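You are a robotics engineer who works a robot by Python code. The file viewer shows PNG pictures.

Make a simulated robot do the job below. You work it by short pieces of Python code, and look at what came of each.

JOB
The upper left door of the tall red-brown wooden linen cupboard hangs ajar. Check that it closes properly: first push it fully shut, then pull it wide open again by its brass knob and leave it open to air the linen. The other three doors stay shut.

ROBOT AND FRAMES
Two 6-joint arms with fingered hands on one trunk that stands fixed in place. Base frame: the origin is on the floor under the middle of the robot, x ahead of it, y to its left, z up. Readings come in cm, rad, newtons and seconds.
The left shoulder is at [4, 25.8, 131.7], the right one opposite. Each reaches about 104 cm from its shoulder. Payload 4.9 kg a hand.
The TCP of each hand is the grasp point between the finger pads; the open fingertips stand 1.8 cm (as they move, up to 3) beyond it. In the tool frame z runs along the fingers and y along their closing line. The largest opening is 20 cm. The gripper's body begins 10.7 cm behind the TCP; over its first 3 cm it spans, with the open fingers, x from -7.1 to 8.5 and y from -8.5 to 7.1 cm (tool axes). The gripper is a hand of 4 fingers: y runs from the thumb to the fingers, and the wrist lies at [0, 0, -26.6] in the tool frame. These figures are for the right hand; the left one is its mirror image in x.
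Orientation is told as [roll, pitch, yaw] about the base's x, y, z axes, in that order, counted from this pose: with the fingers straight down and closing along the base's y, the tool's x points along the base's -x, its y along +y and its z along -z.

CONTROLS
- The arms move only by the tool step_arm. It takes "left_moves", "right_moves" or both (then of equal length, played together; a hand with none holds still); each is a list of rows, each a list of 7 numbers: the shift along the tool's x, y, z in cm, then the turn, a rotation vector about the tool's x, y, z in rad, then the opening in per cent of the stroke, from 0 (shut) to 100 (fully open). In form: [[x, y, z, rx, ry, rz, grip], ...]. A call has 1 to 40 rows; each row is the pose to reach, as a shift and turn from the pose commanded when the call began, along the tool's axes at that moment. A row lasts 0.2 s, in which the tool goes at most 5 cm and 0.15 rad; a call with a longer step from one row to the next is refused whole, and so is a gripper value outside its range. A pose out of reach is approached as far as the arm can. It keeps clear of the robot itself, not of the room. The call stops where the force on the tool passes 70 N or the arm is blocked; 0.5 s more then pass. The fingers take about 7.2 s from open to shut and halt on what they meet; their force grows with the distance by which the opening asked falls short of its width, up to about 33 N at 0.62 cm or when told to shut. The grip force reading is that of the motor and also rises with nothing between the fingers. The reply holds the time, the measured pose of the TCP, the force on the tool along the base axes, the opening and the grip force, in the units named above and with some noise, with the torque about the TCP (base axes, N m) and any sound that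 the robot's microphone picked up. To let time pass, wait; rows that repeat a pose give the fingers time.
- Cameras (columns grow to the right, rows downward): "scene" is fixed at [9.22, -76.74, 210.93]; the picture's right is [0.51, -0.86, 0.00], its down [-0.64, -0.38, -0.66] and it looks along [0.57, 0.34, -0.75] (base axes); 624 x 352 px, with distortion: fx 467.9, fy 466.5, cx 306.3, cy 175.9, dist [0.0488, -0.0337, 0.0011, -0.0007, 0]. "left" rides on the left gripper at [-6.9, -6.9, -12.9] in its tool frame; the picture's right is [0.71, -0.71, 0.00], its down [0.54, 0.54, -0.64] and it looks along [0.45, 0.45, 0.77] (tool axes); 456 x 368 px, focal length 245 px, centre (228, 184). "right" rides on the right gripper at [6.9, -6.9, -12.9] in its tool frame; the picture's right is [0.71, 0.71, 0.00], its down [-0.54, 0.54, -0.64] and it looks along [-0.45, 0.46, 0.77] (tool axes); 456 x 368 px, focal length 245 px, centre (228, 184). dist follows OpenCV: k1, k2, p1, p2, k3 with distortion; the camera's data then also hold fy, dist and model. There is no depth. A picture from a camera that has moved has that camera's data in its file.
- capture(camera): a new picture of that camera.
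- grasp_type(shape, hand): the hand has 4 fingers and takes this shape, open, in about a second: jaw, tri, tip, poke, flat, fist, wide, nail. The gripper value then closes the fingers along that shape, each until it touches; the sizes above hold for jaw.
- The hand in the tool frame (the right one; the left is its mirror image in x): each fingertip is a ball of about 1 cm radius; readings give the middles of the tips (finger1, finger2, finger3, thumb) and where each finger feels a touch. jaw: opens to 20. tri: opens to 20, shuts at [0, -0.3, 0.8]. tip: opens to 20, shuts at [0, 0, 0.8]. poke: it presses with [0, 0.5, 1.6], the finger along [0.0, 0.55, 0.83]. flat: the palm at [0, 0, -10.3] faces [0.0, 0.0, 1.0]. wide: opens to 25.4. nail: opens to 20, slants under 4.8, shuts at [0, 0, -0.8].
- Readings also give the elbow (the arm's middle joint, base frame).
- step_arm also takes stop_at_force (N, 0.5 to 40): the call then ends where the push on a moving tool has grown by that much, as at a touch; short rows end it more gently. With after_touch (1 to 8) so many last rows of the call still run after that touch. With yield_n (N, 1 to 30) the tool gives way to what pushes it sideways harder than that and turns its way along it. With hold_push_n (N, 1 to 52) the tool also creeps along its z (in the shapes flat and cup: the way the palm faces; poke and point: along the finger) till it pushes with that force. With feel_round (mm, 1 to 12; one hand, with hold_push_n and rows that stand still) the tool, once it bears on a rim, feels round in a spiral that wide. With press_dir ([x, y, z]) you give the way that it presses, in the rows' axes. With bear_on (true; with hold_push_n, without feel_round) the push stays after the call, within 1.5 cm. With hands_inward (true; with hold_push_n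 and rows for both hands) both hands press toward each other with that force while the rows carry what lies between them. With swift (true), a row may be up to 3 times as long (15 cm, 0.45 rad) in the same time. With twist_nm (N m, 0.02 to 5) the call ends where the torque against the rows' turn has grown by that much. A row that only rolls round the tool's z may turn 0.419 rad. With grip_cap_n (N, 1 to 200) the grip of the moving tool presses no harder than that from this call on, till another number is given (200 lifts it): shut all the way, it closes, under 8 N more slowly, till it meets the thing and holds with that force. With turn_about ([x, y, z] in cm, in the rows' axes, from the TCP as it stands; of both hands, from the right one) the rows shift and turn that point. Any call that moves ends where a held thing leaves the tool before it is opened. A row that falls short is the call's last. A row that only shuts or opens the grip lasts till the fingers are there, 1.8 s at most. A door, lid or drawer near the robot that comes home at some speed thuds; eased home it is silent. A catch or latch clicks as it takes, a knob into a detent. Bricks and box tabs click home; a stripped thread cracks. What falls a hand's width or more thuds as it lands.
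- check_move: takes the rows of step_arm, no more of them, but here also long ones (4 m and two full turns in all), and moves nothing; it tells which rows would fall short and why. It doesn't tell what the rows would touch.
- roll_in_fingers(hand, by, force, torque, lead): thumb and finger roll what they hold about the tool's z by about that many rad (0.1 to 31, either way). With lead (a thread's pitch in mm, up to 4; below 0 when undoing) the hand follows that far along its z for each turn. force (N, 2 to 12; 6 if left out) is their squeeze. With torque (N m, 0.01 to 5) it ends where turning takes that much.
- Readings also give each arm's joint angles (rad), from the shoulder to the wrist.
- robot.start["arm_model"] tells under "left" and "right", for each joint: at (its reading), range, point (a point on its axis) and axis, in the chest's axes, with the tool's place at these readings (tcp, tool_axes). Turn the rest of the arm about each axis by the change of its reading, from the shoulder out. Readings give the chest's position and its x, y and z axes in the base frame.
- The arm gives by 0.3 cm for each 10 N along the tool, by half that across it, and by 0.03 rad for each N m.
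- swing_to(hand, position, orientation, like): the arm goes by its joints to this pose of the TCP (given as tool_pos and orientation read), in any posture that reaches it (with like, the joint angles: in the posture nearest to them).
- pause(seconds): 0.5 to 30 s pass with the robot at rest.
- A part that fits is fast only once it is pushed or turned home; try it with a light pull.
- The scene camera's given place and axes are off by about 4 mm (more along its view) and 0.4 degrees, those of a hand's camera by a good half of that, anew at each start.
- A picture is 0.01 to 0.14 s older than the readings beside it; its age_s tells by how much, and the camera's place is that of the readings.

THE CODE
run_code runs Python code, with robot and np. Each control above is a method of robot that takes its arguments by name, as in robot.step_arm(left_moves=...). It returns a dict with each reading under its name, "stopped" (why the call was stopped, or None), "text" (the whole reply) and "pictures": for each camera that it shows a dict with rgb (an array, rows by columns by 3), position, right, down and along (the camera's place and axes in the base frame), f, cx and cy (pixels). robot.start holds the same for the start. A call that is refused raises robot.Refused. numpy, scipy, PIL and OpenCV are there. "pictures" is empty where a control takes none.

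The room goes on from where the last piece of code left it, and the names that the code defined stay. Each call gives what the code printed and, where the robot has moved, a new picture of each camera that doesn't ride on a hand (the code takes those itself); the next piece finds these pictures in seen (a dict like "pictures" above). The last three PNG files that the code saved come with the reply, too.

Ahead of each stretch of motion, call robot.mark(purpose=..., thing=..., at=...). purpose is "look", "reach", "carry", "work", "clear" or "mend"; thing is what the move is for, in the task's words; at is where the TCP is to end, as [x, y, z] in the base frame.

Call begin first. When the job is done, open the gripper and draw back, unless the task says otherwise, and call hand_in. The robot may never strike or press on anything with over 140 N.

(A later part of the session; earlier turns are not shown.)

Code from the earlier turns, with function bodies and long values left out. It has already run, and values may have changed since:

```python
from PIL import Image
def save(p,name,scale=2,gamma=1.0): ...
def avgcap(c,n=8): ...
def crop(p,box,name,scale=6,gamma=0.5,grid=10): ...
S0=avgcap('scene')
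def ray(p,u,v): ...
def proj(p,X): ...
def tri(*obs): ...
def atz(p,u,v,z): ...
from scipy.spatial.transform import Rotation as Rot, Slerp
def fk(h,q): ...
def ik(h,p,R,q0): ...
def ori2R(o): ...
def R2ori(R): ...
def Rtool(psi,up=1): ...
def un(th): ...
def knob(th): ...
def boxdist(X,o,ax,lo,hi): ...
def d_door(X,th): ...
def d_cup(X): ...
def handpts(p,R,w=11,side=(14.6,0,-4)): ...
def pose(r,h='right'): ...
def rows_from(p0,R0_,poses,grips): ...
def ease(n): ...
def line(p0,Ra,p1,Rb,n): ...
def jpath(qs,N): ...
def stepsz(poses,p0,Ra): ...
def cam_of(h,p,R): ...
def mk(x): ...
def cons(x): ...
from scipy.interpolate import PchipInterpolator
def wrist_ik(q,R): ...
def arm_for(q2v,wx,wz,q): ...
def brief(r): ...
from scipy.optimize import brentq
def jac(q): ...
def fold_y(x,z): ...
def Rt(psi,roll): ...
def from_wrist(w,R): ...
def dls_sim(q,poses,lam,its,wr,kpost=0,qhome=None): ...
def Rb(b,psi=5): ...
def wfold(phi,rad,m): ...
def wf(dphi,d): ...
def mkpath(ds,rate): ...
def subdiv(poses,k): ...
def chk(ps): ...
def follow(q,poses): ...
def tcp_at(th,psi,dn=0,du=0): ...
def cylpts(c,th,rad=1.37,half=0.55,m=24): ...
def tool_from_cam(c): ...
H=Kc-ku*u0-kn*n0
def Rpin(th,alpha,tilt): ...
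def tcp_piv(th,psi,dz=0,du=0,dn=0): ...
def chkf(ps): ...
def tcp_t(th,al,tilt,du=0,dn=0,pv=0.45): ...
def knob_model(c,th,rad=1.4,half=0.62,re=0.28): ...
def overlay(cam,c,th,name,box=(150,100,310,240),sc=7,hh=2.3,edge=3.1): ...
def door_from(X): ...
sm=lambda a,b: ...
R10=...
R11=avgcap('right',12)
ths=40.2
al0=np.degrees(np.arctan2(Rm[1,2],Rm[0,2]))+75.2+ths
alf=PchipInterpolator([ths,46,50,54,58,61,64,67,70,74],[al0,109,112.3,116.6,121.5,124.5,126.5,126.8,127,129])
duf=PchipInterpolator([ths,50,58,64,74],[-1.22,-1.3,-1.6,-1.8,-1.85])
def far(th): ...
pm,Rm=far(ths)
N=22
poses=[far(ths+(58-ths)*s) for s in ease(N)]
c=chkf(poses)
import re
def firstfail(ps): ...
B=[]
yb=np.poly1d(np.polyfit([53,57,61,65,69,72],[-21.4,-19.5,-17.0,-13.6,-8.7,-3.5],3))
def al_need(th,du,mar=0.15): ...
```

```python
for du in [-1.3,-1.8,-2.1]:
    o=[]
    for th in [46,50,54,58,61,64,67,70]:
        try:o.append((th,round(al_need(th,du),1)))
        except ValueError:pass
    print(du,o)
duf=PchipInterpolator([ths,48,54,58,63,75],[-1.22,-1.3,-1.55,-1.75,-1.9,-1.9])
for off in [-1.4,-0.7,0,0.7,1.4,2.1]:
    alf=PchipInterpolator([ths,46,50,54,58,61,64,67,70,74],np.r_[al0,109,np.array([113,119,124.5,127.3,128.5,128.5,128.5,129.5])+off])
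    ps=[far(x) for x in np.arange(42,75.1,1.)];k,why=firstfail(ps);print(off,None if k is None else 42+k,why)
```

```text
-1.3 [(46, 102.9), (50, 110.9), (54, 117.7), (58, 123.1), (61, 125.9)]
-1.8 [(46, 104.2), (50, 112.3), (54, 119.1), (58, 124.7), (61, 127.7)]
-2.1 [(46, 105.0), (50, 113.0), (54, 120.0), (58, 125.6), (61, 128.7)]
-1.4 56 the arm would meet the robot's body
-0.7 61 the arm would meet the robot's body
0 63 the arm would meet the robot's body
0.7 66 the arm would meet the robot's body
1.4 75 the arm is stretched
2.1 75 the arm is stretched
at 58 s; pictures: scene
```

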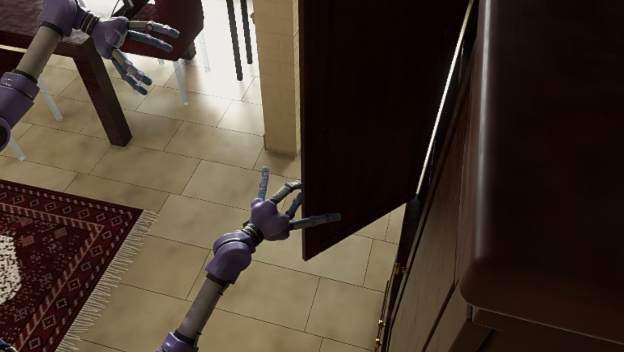

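```python
alf=PchipInterpolator([ths,46,50,54,58,61,64,67,70,74],[al0,109.5,113.3,118.8,124.6,128,129.8,130,130,131])
N=20
poses=[far(ths+(56-ths)*s) for s in ease(N)]
c=chkf(poses);print(c,firstfail([far(x) for x in np.arange(42,75.1,1.)]))
if 'every' in c:
    robot.mark(purpose='work',thing='pull the upper left door wide open by its brass knob',at=poses[-1][0].tolist())
    r=robot.step_arm(right_moves=rows_from(pm,Rm,poses,[0]*N));brief(r);cmd=poses[-1]
    R12=avgcap('right',6);L12=avgcap('left');S12=avgcap('scene');crop(R12,(150,100,310,240),'a.png',7,0.7,10);save(L12,'l.png',2,0.7);print(cmd[0],tool_from_cam(R12)[0])
```

```text
every row is in reach (33, 'the arm is stretched')
stopped None t 62.6
  right_tool_pos [87.98, -20.94, 109.91]
  right_orientation [1.575, -0.001, -1.731]
  right_wrist_force [-3.3, 2.1, 0.2]
  right_wrist_torque [0.03, 0.01, 0.01]
  right_gripper_width 1.82
  right_gripper_force 5.3
  right_fingertips [[13.19, -0.05, -0.17], [0.0, 1.54, 0.63], [-13.11, -0.01, -0.26], [0.01, -1.44, 0.71]]
  right_joint angles [0.459, -0.197, 0.0, 1.433, 2.3, 0.429, -2.735]
  right_elbow [23.12, -18.55, 100.29]
 * right_touch: [-, [-0.35, 0.94, 1.06], -, [-0.4, -0.99, 1.1]]
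 * right joints allow a turn about the tool's z of: [5.76, -0.175]
 * stops so far: 1
[ 88.01 -21.   110.  ] [ 88.1  -21.09 110.  ]
at 63 s; pictures: scene, a.png, l.png
```

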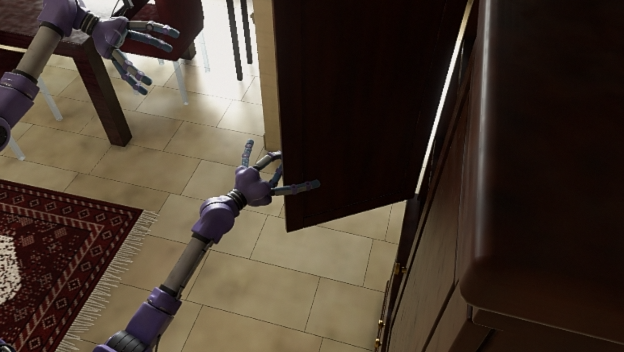

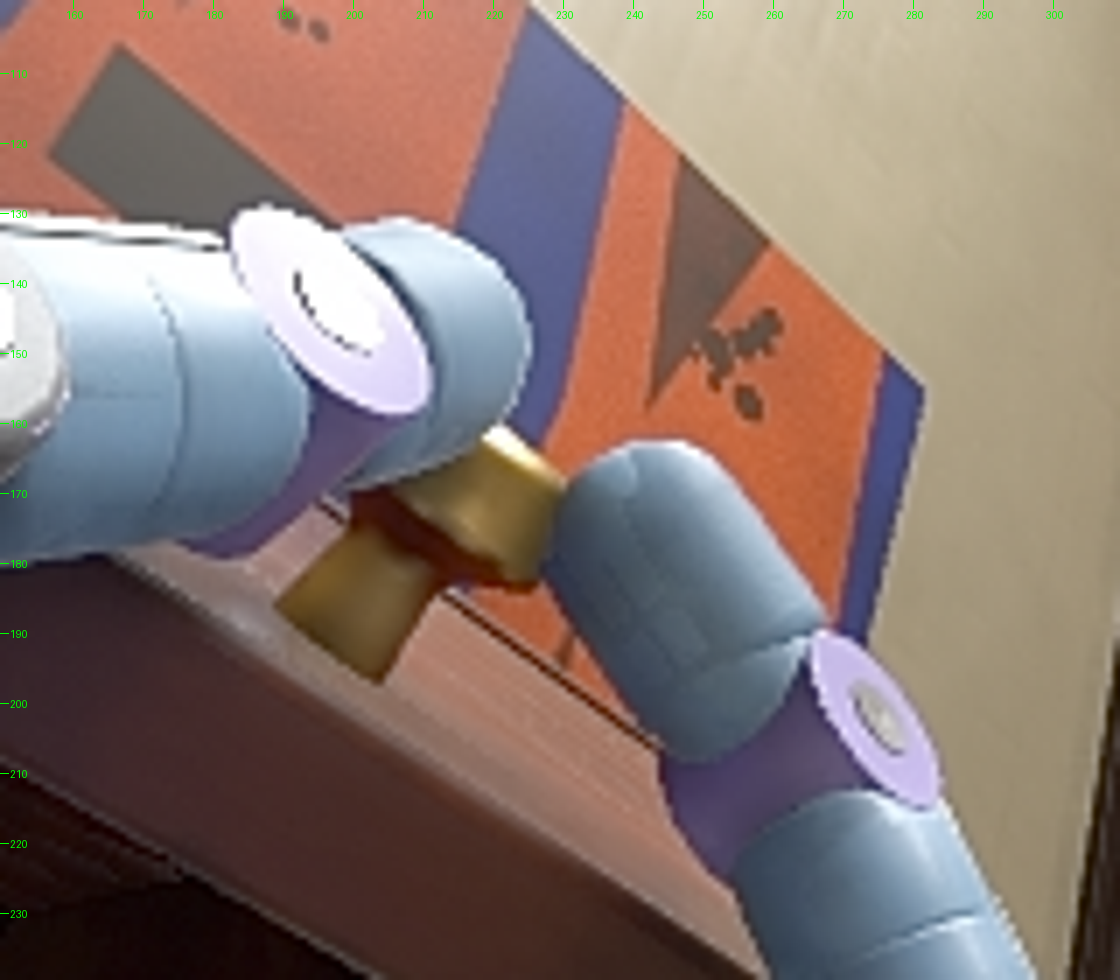

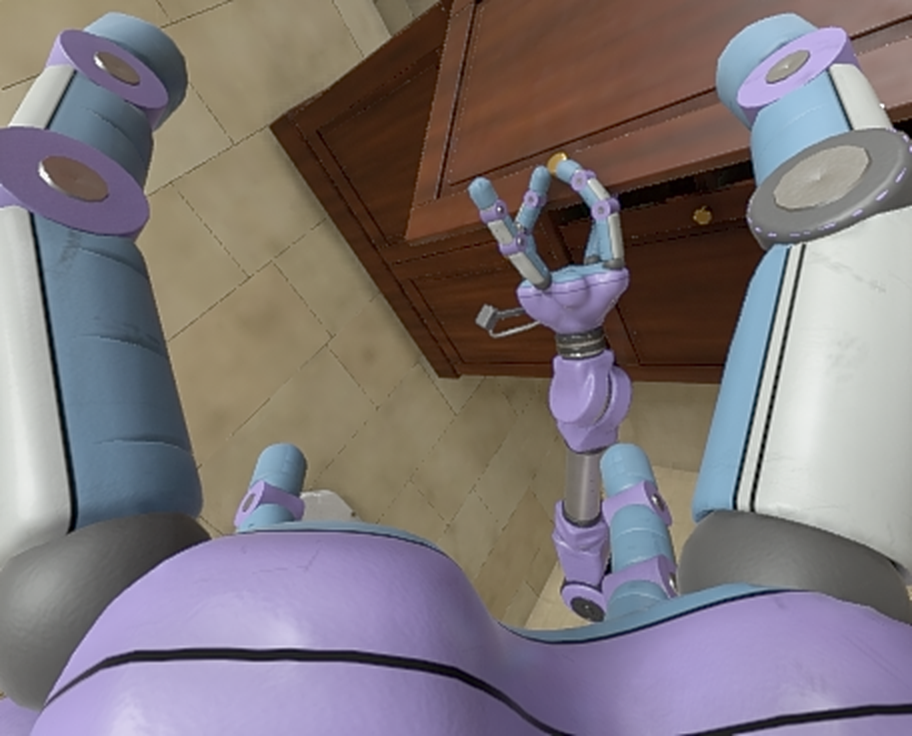

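```python
def tool_pt(cam,uv,y=0.0):
    p,R=tool_from_cam(cam);o,d=ray(cam,*uv);o=R.T@(o-p);d=R.T@d;return o+d*(y-o[1])/d[1]
def hold(cam,uv,al,tipz,y=0.0):
    F=tool_pt(cam,uv,y);a=np.radians(al);ut=np.array([np.cos(a),0,np.sin(a)]);nt=np.array([np.sin(a),0,-np.cos(a)]);c=np.array([0,0,tipz])-F
    E=F-3.1*ut
    return 'foot',F,'s %.2f h %.2f'%(-c@ut,c@nt),'corner',E
print(hold(R10,(203,181),106.3,0.6))
print(hold(R11,(202,182.3),106.3,0.7))
print(hold(R12,(195.8,191.5),121.7,0.67,0.03))
```

```text
('foot', array([-2.65,  0.  ,  1.33]), 's 1.45 h 2.33', 'corner', array([-1.77,  0.  , -1.64]))
('foot', array([-2.75,  0.  ,  1.27]), 's 1.32 h 2.48', 'corner', array([-1.88,  0.  , -1.71]))
('foot', array([-3.43,  0.03,  0.8 ]), 's 1.91 h 2.85', 'corner', array([-1.8 ,  0.03, -1.84]))
at 63 s; pictures: none, as the robot has not moved
```

```python
pm,Rm=cmd
thd=56-np.degrees(0.42/47);u,n=un(thd);C0=pm+0.6*Rm[:,2]
psn=np.degrees(np.arctan2(Rm[1,2],Rm[0,2]))
def at_(du,dn,dpsi):
    R=Rtool(psn+dpsi,1);return C0+du*u+dn*n-0.6*R[:,2],R
poses=[at_(-0.1,0,0),at_(-0.25,-0.05,0.3),at_(-0.25,-0.3,1.0),at_(-0.25,-0.55,1.7),at_(-0.25,-0.55,1.7),at_(-0.05,-0.55,1.7),at_(0.15,-0.55,1.7),at_(0.28,-0.55,1.7)]
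gr=[11,11,11,11,0,0,0,0]
robot.mark(purpose='mend',thing='hold on the brass knob of the upper left door',at=poses[-1][0].tolist())
r=robot.step_arm(right_moves=rows_from(pm,Rm,poses,gr),grip_cap_n=10);brief(r);cmd=poses[-1]
R13=avgcap('right',6);crop(R13,(150,100,310,240),'a.png',7,0.7,10);print(cmd[0],tool_from_cam(R13)[0])
```

```text
stopped None t 65.7
  right_tool_pos [87.58, -21.42, 109.94]
  right_orientation [1.572, 0.002, -1.7]
  right_wrist_force [-7.1, 7.7, -0.5]
  right_wrist_torque [0.02, -0.06, 0.0]
  right_gripper_width 1.25
  right_gripper_force 8.3
  right_fingertips [[13.35, 0.02, -0.23], [0.13, 1.45, 0.66], [-12.95, -0.03, -0.06], [0.02, -1.32, 0.71]]
  right_joint angles [0.44, -0.176, 0.0, 1.466, 2.436, 0.424, -2.841]
  right_elbow [22.62, -19.46, 99.72]
 * right_touch: [-, [-0.32, 1.05, 1.57], -, [-0.45, -0.81, 1.03]]
 * right joints allow a turn about the tool's z of: [5.76, -0.175]
 * stops so far: 1
[ 87.86 -21.62 110.  ] [ 87.37 -21.48 110.03]
at 66 s; pictures: scene, a.png
```

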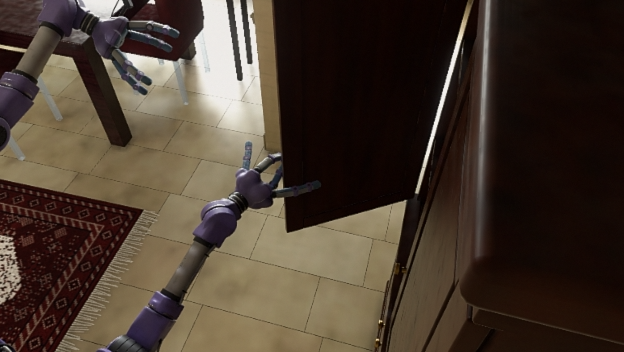

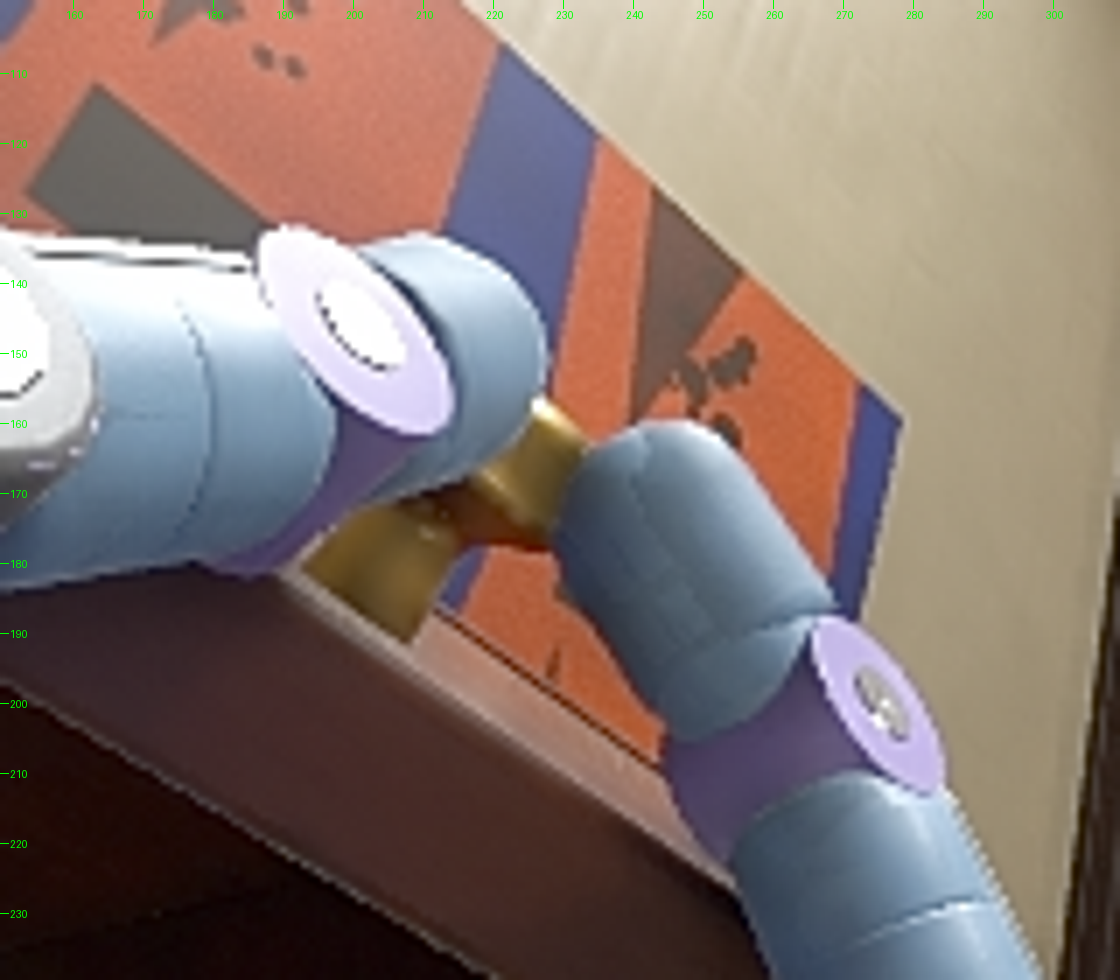

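```python
pm,Rm=cmd;al1=np.degrees(np.arctan2(Rm[1,2],Rm[0,2]))+75.2+thd;print(al1,hold(R13,(200.3,186.3),al1,0.68,0.05))
u,n=un(thd);C0=pm+0.6*Rm[:,2];du1,dn1=(C0-knob(thd))@u,(C0-knob(thd))@n;print(thd,du1,dn1)
qn=np.array(r['right_joint angles'])
def far(th): return tcp_t(th,float(alf(th)),0,du1+0.1*(th-thd)/18,dn1,0.6)
for off in [-1.5,-1,-0.5,0,0.5]:
    alf=PchipInterpolator([thd,58,61,64,67,70,73,75.5],np.r_[al1,np.array([124.8,127.3,128.8,129,129])+off,131,136])
    xs=np.arange(56,76.1,0.75);ps=[far(x) for x in xs];k,why=firstfail(ps);print(off,None if k is None else xs[k],why)
print(np.c_[xs,follow(qn,ps)][-9:])
```

```text
122.96130998872616 ('foot', array([-2.97,  0.05,  1.03]), 's 1.91 h 2.30', 'corner', array([-1.28,  0.05, -1.57]))
55.48799516179799 -1.3497289417679066 0.0687681188204317
-1.5 None 
-1 None 
-0.5 None 
0 None 
0.5 None 
[[69.5   0.8  -0.28  0.    0.86  1.45  0.53 -1.95  0.  ]
 [70.25  0.83 -0.29  0.    0.81  1.39  0.56 -1.89  0.  ]
 [71.    0.86 -0.29  0.    0.75  1.34  0.58 -1.84  0.  ]
 [71.75  0.9  -0.29  0.    0.68  1.29  0.6  -1.79  0.  ]
 [72.5   0.94 -0.29  0.    0.61  1.25  0.62 -1.73  0.  ]
 [73.25  0.98 -0.29  0.    0.54  1.2   0.64 -1.67  0.  ]
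 [74.    1.02 -0.29  0.    0.46  1.15  0.64 -1.61  0.  ]
 [74.75  1.06 -0.28  0.    0.39  1.11  0.63 -1.54  0.  ]
 [75.5   1.11 -0.27  0.    0.31  1.06  0.62 -1.46  0.  ]]
at 66 s; pictures: scene
```

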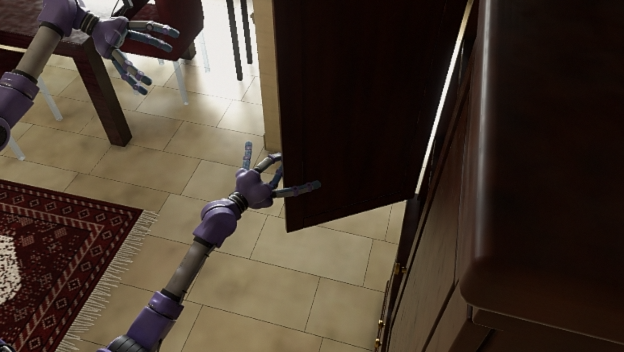

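```python
alf=PchipInterpolator([thd,58,61,64,67,70,73.2],[al1,124.2,126.4,127.8,128,128.2,129.5])
N=20;poses=[far(thd+(73.2-thd)*s) for s in ease(N)];print(follow(qn,poses)[-1])
c=chkf(poses);print(c)
if 'every' in c:
    robot.mark(purpose='work',thing='pull the upper left door wide open by its brass knob',at=poses[-1][0].tolist())
    r=robot.step_arm(right_moves=rows_from(pm,Rm,poses,[0]*N));brief(r);cmd=poses[-1]
    R14=avgcap('right',6);L14=avgcap('left');S14=avgcap('scene');crop(R14,(150,100,310,240),'a.png',7,0.7,10);save(L14,'l.png',2,0.7);save(R14,'r.png',2,0.6);print(cmd[0],tool_from_cam(R14)[0])
```

```text
[ 1.02 -0.29  0.    0.47  1.15  0.69 -1.64  0.  ]
every row is in reach
stopped None t 70.3
  right_tool_pos [99.13, -12.25, 110.03]
  right_orientation [1.568, 0.004, -1.892]
  right_wrist_force [-4.7, 9.7, 1.3]
  right_wrist_torque [-0.05, -0.06, -0.13]
  right_gripper_width 1.38
  right_gripper_force 10.2
  right_fingertips [[11.61, 0.08, 0.62], [0.03, 1.44, 0.58], [-11.54, -0.03, 0.56], [-0.04, -1.37, 0.61]]
  right_joint angles [1.009, -0.3, 0.0, 0.485, 1.157, 0.684, -1.648]
  right_elbow [35.79, -14.7, 115.64]
 * right_touch: [-, [-0.63, 1.01, 1.54], -, [-0.36, -0.81, 0.88]]
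 * right joints allow a turn about the tool's z of: [4.538, -1.396]
 * stops so far: 1
[ 99.33 -12.84 110.  ] [ 99.03 -12.29 109.95]
at 70 s; pictures: scene, a.png, l.png, r.png
```

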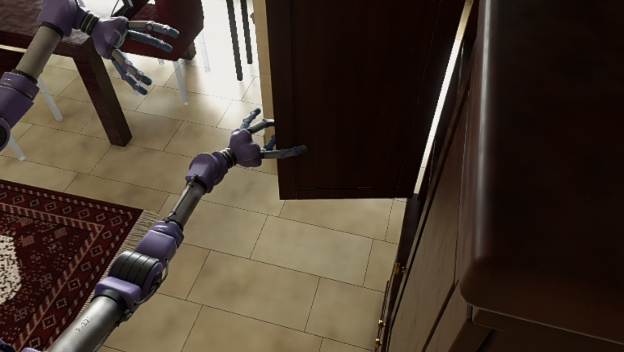

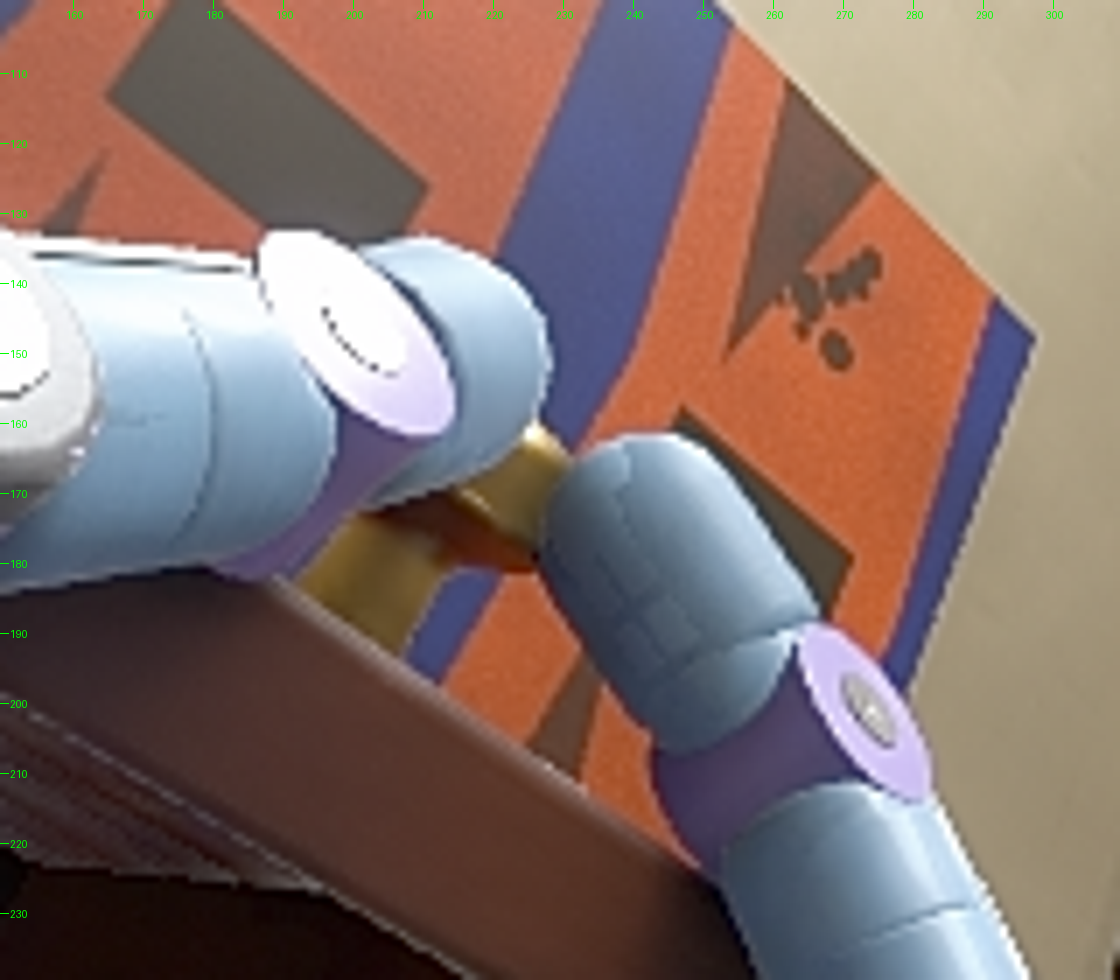

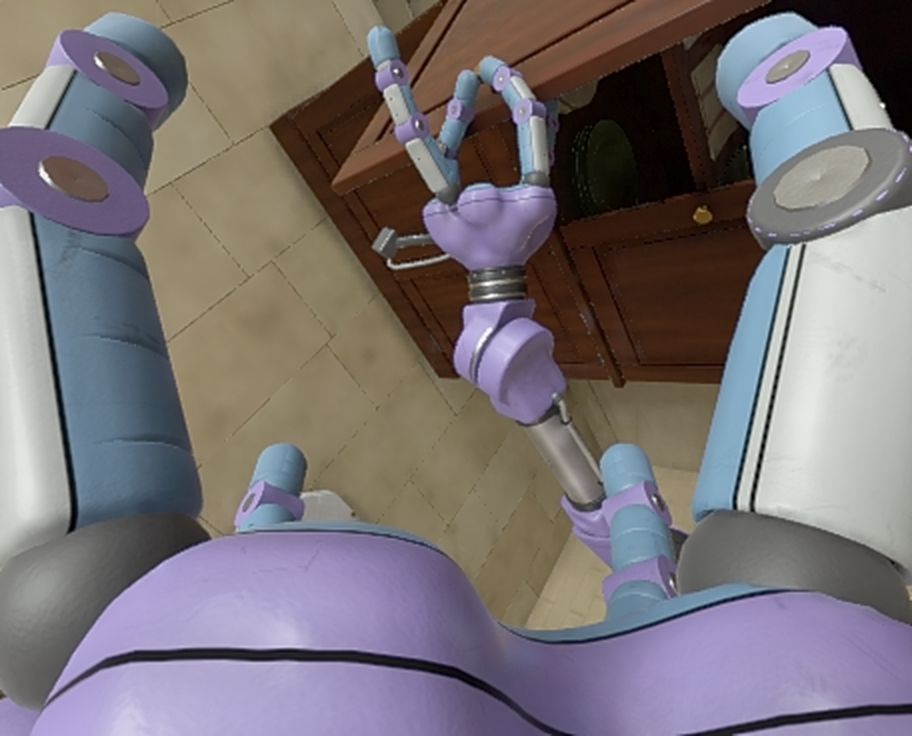

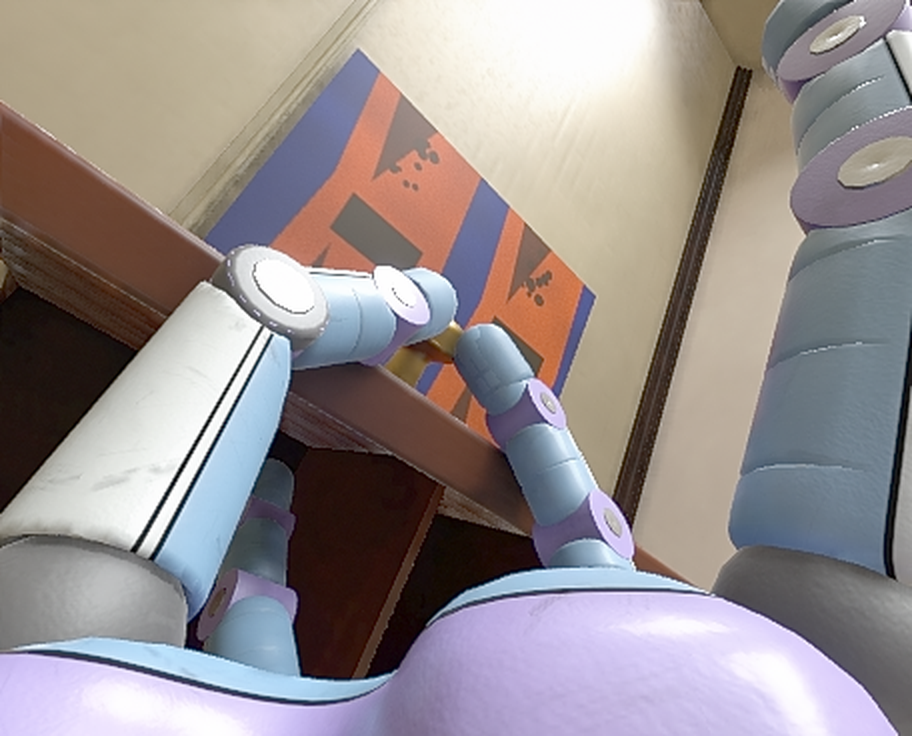

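```python
def door_angle(S):
    g=S['rgb'].astype(float).mean(2);pts=[]
    for x in range(300,400,4):
        col=g[150:260,x];j=np.argmax(np.diff(col));lo,hi=col[j-2],col[j+3];mid=(lo+hi)/2
        k=j-2+np.argmax(col[j-2:j+4]>mid);y=150+k-1+(mid-col[k-1])/(col[k]-col[k-1]);pts.append(atz(S,x,y,77.8))
    pts=np.array(pts);v=np.linalg.svd(pts-pts.mean(0))[2][0];v*=np.sign(-v[1]);return 14.9-np.degrees(np.arctan2(v[1],v[0]))
print('door angle',door_angle(S14),door_angle(S12))
pm,Rm=cmd;qn=np.array(r['right_joint angles'])
for al in [132,135,138]:
  for tilt in [0,0.1,0.18]:
    q=qn;best=None
    for th in np.arange(73,80,0.1):
        q_,e=ik('right',*tcp_t(th,al,tilt,du1+0.1,dn1,0.6),q)
        if e>0.01 or q_[3]<0.26:break
        q=q_;best=th
    print(al,tilt,round(best,1),q)
```

```text
door angle 73.12493564658435 55.538489096513096
132 0 74.6 [ 1.12 -0.29  0.    0.28  1.05  0.7  -1.49]
132 0.1 75.1 [ 1.15 -0.29  0.    0.28  1.23  0.69 -1.57]
132 0.18 75.4 [ 1.17 -0.29  0.    0.29  1.38  0.69 -1.66]
135 0 75.3 [ 1.12 -0.28  0.    0.3   1.05  0.64 -1.46]
135 0.1 75.8 [ 1.15 -0.28  0.    0.29  1.23  0.63 -1.55]
135 0.18 76.1 [ 1.16 -0.28  0.    0.3   1.39  0.63 -1.63]
138 0 76.0 [ 1.12 -0.27  0.    0.29  1.04  0.59 -1.42]
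138 0.1 76.5 [ 1.15 -0.27  0.    0.28  1.22  0.58 -1.51]
138 0.18 76.8 [ 1.17 -0.27  0.    0.29  1.38  0.57 -1.59]
at 70 s; pictures: none, as the robot has not moved
```

```python
N=8;poses=[tcp_t(73.2+3.1*s,129.5+7*s,0.1*s,du1+0.1,dn1,0.6) for s in ease(N)];print(follow(qn,poses)[-1])
c=chkf(poses);print(c)
if 'every' in c:
    robot.mark(purpose='work',thing='pull the upper left door wide open by its brass knob',at=poses[-1][0].tolist())
    r=robot.step_arm(right_moves=rows_from(pm,Rm,poses,[0]*N));brief(r);cmd=poses[-1]
    R15=avgcap('right',6);S15=avgcap('scene');crop(R15,(150,100,310,240),'a.png',7,0.7,10);print(cmd[0],tool_from_cam(R15)[0]);print('door angle',door_angle(S15))
```

```text
[ 1.21 -0.27  0.    0.17  1.15  0.63 -1.43  0.01]
every row is in reach
stopped None t 72.3
  right_tool_pos [101.29, -11.28, 109.89]
  right_orientation [1.497, 0.068, -1.83]
  right_wrist_force [-4.5, 9.8, -0.2]
  right_wrist_torque [-0.09, -0.02, -0.07]
  right_gripper_width 0.86
  right_gripper_force 9.6
  right_fingertips [[11.61, 0.08, 0.62], [0.35, 0.38, 0.27], [-11.54, -0.03, 0.56], [0.0, -1.09, 0.62]]
  right_joint angles [1.19, -0.279, 0.0, 0.204, 1.18, 0.62, -1.468]
  right_elbow [38.68, -15.68, 121.24]
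 * right_touch: [-, [-0.13, -0.03, 0.64], -, -]
 * right joints allow a turn about the tool's z of: [4.363, -1.571]
 * stops so far: 1
[101.56 -11.73 110.04] [101.24 -11.24 109.87]
door angle 75.84359456484259
at 72 s; pictures: scene, a.png
```

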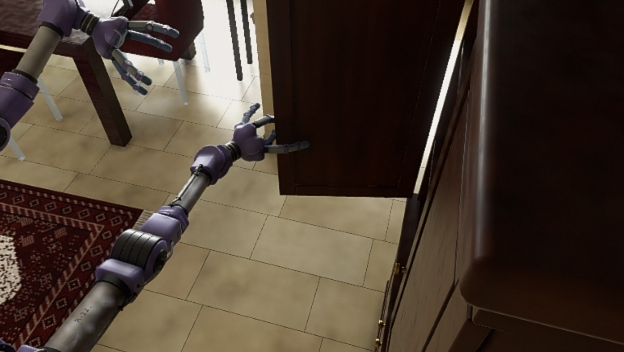

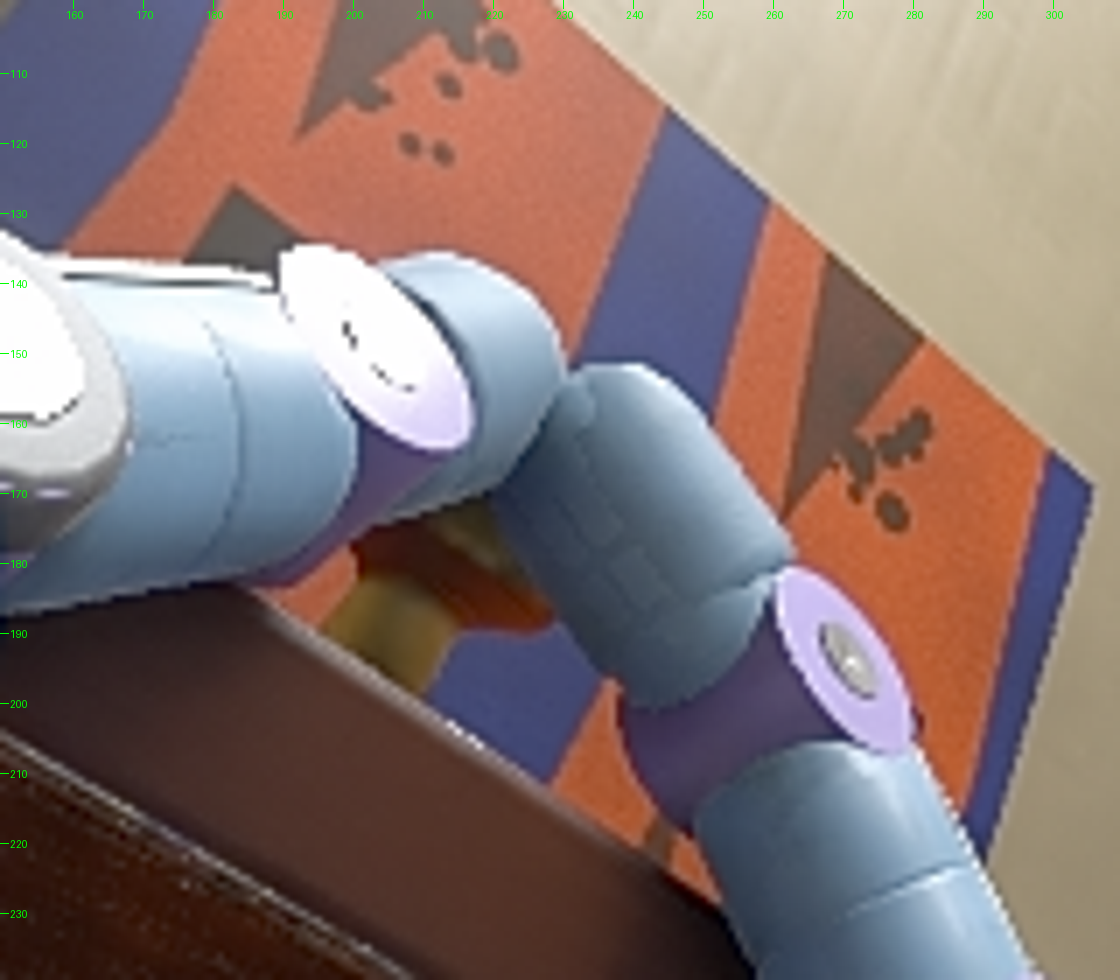

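```python
pm,Rm=cmd;qn=np.array(r['right_joint angles']);u,n=un(75.9)
psn=np.degrees(np.arctan2(Rm[1,2],Rm[0,2]));print(psn)
E=Rot.from_matrix(Rtool(psn,1).T@Rm).as_rotvec()
W=np.array([[*pm,psn,1],[*pm,psn,1],[*(pm-1.3*u+0.02*n),psn+3,1],[*(pm-3.2*u-0.3*n),psn+9,0.8],[96.3,-9.2,110,-0.5,0.3],[91,-14,110,-0.5,0],[84.5,-22,110,-5,0],[84.5,-22,110,-5,0]])
N=26;f=PchipInterpolator([-1,0,3,6,11,17,N,N+1],W)
poses=[(w[:3],Rtool(w[3],1)@Rot.from_rotvec(E*w[4]).as_matrix()) for w in f(np.arange(1,N+1))]
def dd2(X):
    return boxdist(X,H*[1,1,0],np.stack([u,n,[0,0,1]],1),np.array([-48.3,-1.7,77]),np.array([0,0.1,190]))
print([round(dd2(handpts(p,R,2,(14,0,0))).min(),1) for p,R in [cmd]+poses])
Q=follow(qn+[0,0,0,.1,0,0,0],poses);print(Q[::2]);print(stepsz(poses,pm,Rm));print(chkf(poses))
```

```text
-14.856737186859625
[np.float64(0.7), np.float64(0.9), np.float64(1.2), np.float64(1.3), np.float64(1.6), np.float64(2.1), np.float64(2.5), np.float64(2.5), np.float64(2.3), np.float64(2.3), np.float64(2.5), np.float64(2.9), np.float64(3.0), np.float64(3.0), np.float64(3.2), np.float64(3.9), np.float64(4.8), np.float64(5.8), np.float64(6.9), np.float64(8.2), np.float64(9.6), np.float64(11.0), np.float64(12.3), np.float64(12.3), np.float64(12.4), np.float64(12.4), np.float64(12.5)]
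[[ 1.15 -0.28  0.    0.29  1.23  0.6  -1.53  0.  ]
 [ 1.04 -0.28  0.    0.48  1.38  0.53 -1.7   0.  ]
 [ 0.96 -0.28  0.    0.63  1.54  0.43 -1.86  0.  ]
 [ 0.88 -0.28  0.    0.76  1.75  0.36 -2.06  0.  ]
 [ 0.8  -0.27  0.    0.89  1.98  0.3  -2.29  0.  ]
 [ 0.73 -0.28  0.    0.99  2.14  0.28 -2.48  0.  ]
 [ 0.67 -0.28  0.    1.09  2.27  0.29 -2.64  0.  ]
 [ 0.6  -0.26  0.    1.21  2.44  0.31 -2.82  0.  ]
 [ 0.54 -0.24  0.    1.31  2.58  0.33 -2.97  0.  ]
 [ 0.48 -0.22  0.    1.39  2.61  0.35 -3.    0.36]
 [ 0.43 -0.2   0.    1.47  2.61  0.38 -3.    0.59]
 [ 0.38 -0.18  0.    1.54  2.6   0.41 -3.    0.58]
 [ 0.36 -0.16  0.    1.58  2.6   0.43 -3.    0.48]]
(np.float64(1.5142728565245078), 0.04066556011199444)
right hand would fall short: row 13, 14, 15, 16, 17, 18, 19, 20, 21, 22, 23, 24, 25, 26 (row 13: the arm would meet the robot's body; short by 0.4 cm and 0.0 rad; another posture of the arm reaches the last pose)
at 72 s; pictures: scene
```

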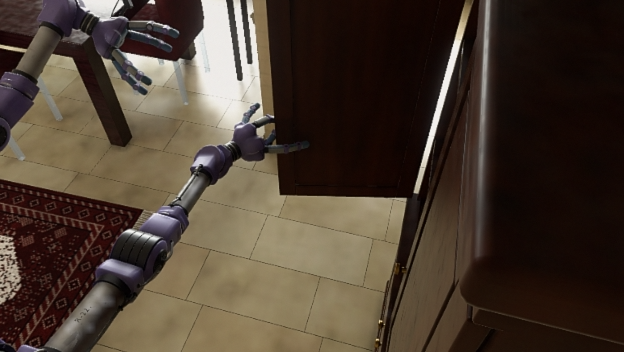

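```python
W=np.array([[*pm,psn,1],[*pm,psn,1],[*(pm-1.3*u+0.02*n),psn+3,1],[*(pm-3.2*u-0.3*n),psn+9,0.8],[96.3,-9.3,110,1.0,0.2],[90.8,-16,110,-3,0],[84,-26,110,-11,0],[84,-26,110,-11,0]])
N=26;f=PchipInterpolator([-1,0,3,6,11,17,N,N+1],W)
poses=[(w[:3],Rtool(w[3],1)@Rot.from_rotvec(E*w[4]).as_matrix()) for w in f(np.arange(1,N+1))]
Q=follow(qn+[0,0,0,.1,0,0,0],poses);print(Q[:,6].min(),Q[:,7].max(),stepsz(poses,pm,Rm));c=chkf(poses);print(c)
if 'every' in c and Q[:,6].min()>-2.96:
    robot.mark(purpose='clear',thing='brass knob of the upper left door',at=poses[-1][0].tolist())
    r=robot.step_arm(right_moves=rows_from(pm,Rm,poses,[0,0]+[100]*(N-2)));brief(r)
    R16=avgcap('right',4);L16=avgcap('left');S16=avgcap('scene');save(L16,'l.png',2,0.6);save(R16,'r.png',2,0.6);print('door angle',door_angle(S16))
```

```text
-2.890250687347731 2.697512497847212e-11 (np.float64(1.7807070907483078), 0.03979877605947083)
every row is in reach
stopped None t 77.9
  right_tool_pos [84.06, -26.04, 109.98]
  right_orientation [1.566, 0.001, -1.755]
  right_wrist_force [0.8, 0.8, 0.3]
  right_wrist_torque [0.01, -0.01, -0.04]
  right_gripper_width 19.94
  right_gripper_force 0.1
  right_fingertips [[14.6, 0.06, -1.37], [-0.01, 10.92, 0.77], [-14.58, 0.02, -1.43], [0.0, -11.05, 0.79]]
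  right_joint angles [0.353, -0.119, 0.0, 1.606, 2.447, 0.497, -2.855]
  right_elbow [19.85, -21.25, 98.19]
 * right joints allow a turn about the tool's z of: [5.76, -0.175]
 * stops so far: 1
door angle 72.35607763447189
at 78 s; pictures: scene, l.png, r.png
```

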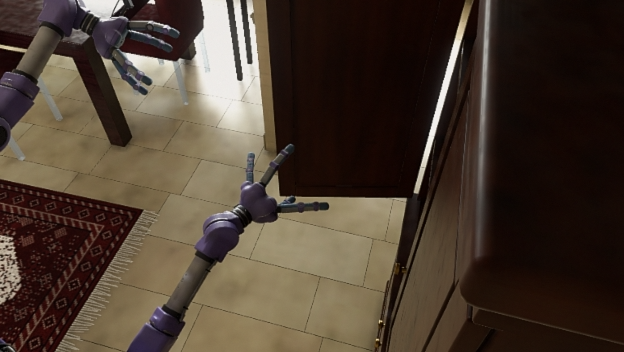

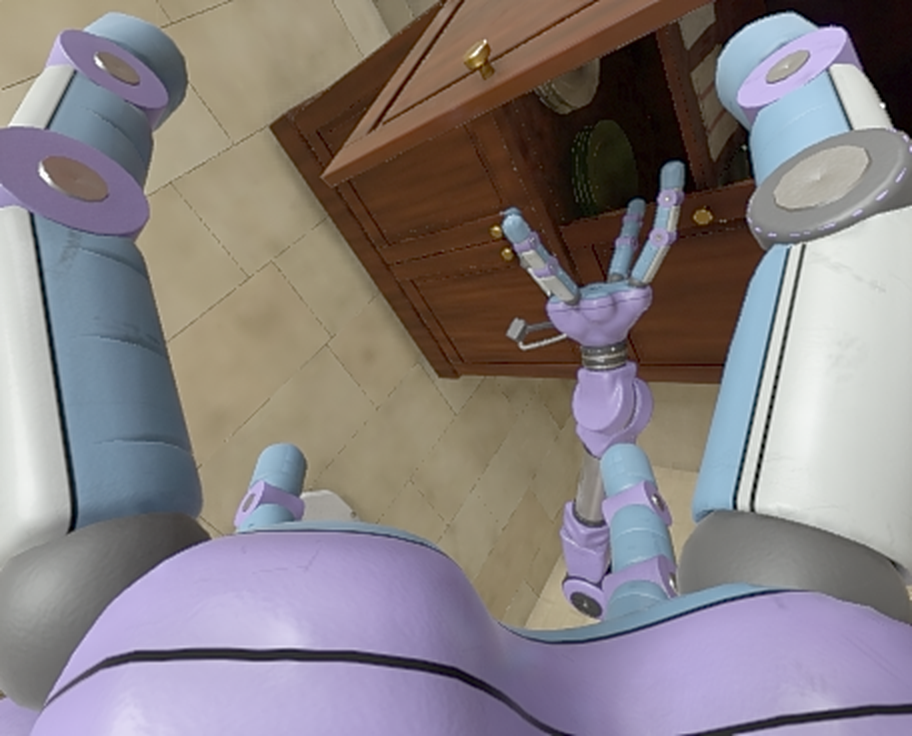

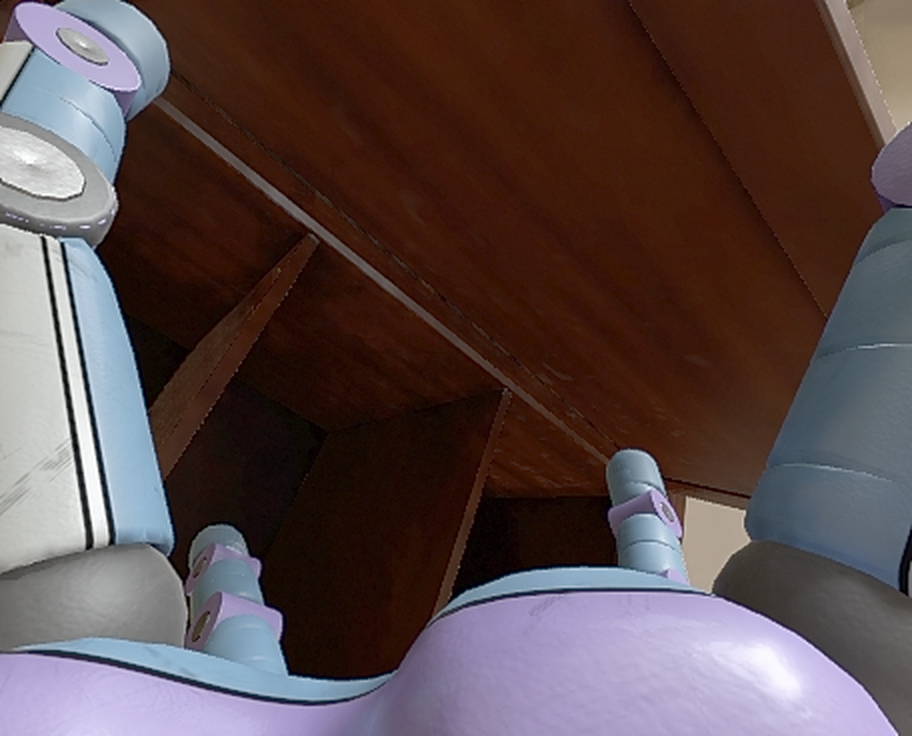

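```python
def door_angle2(S):
    g=S['rgb'].astype(float).mean(2);pts=[]
    for x in range(304,400,4):
        col=g[186:206,x];j=np.argmax(np.diff(col[:15]));lo,hi=col[j-2],col[j+3];mid=(lo+hi)/2
        k=j-2+np.argmax(col[j-2:j+4]>mid);y=186+k-1+(mid-col[k-1])/(col[k]-col[k-1]);pts.append(atz(S,x,y,77.8))
    pts=np.array(pts);v=np.linalg.svd(pts-pts.mean(0))[2][0];v*=np.sign(-v[1]);return 14.9-np.degrees(np.arctan2(v[1],v[0]))
S17=avgcap('scene');print(door_angle2(S15),door_angle2(S16),door_angle2(S17))
a=crop(S0,(360,240,430,352),'a.png',7,0.6,10);b=crop(S17,(360,240,430,352),'a.png',7,0.6,10)
im=Image.new('RGB',(a.width*2,a.height));im.paste(a,(0,0));im.paste(b,(a.width,0));im.save('a.png')
```

```text
75.86266507259025 75.05876774462779 75.06001825366397
at 78 s; pictures: a.png
```

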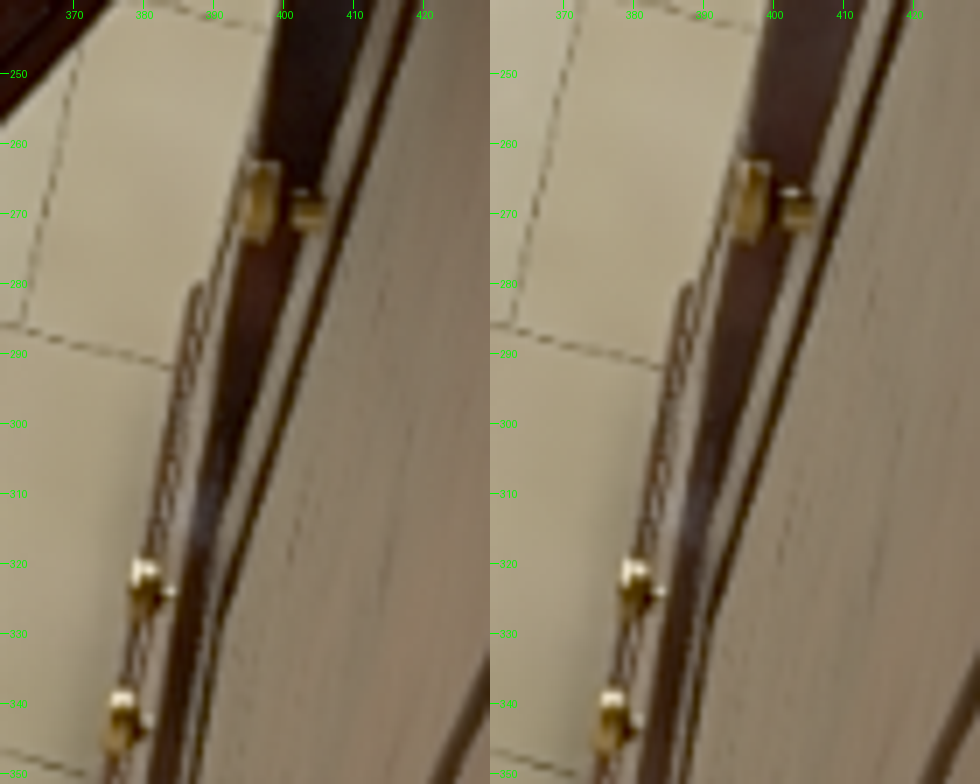

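```python
r=robot.pause(seconds=2);print(r['t'],r['right_gripper_width'],r['right_wrist_force'],door_angle2(avgcap('scene')))
```

```text
79.9 19.94 [-0.6, 0.2, -0.5] 75.06054659129464
at 80 s; pictures: scene
```

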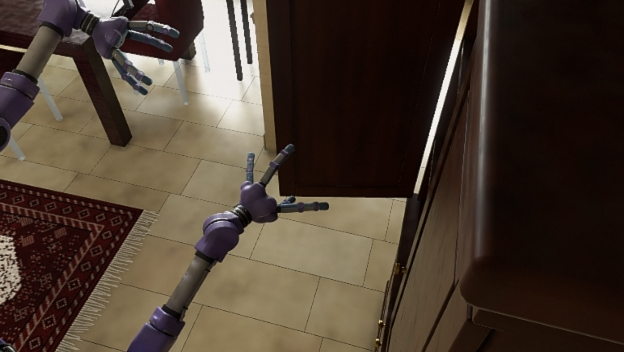

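Request:
hand_in()

```text
Handed in.
```

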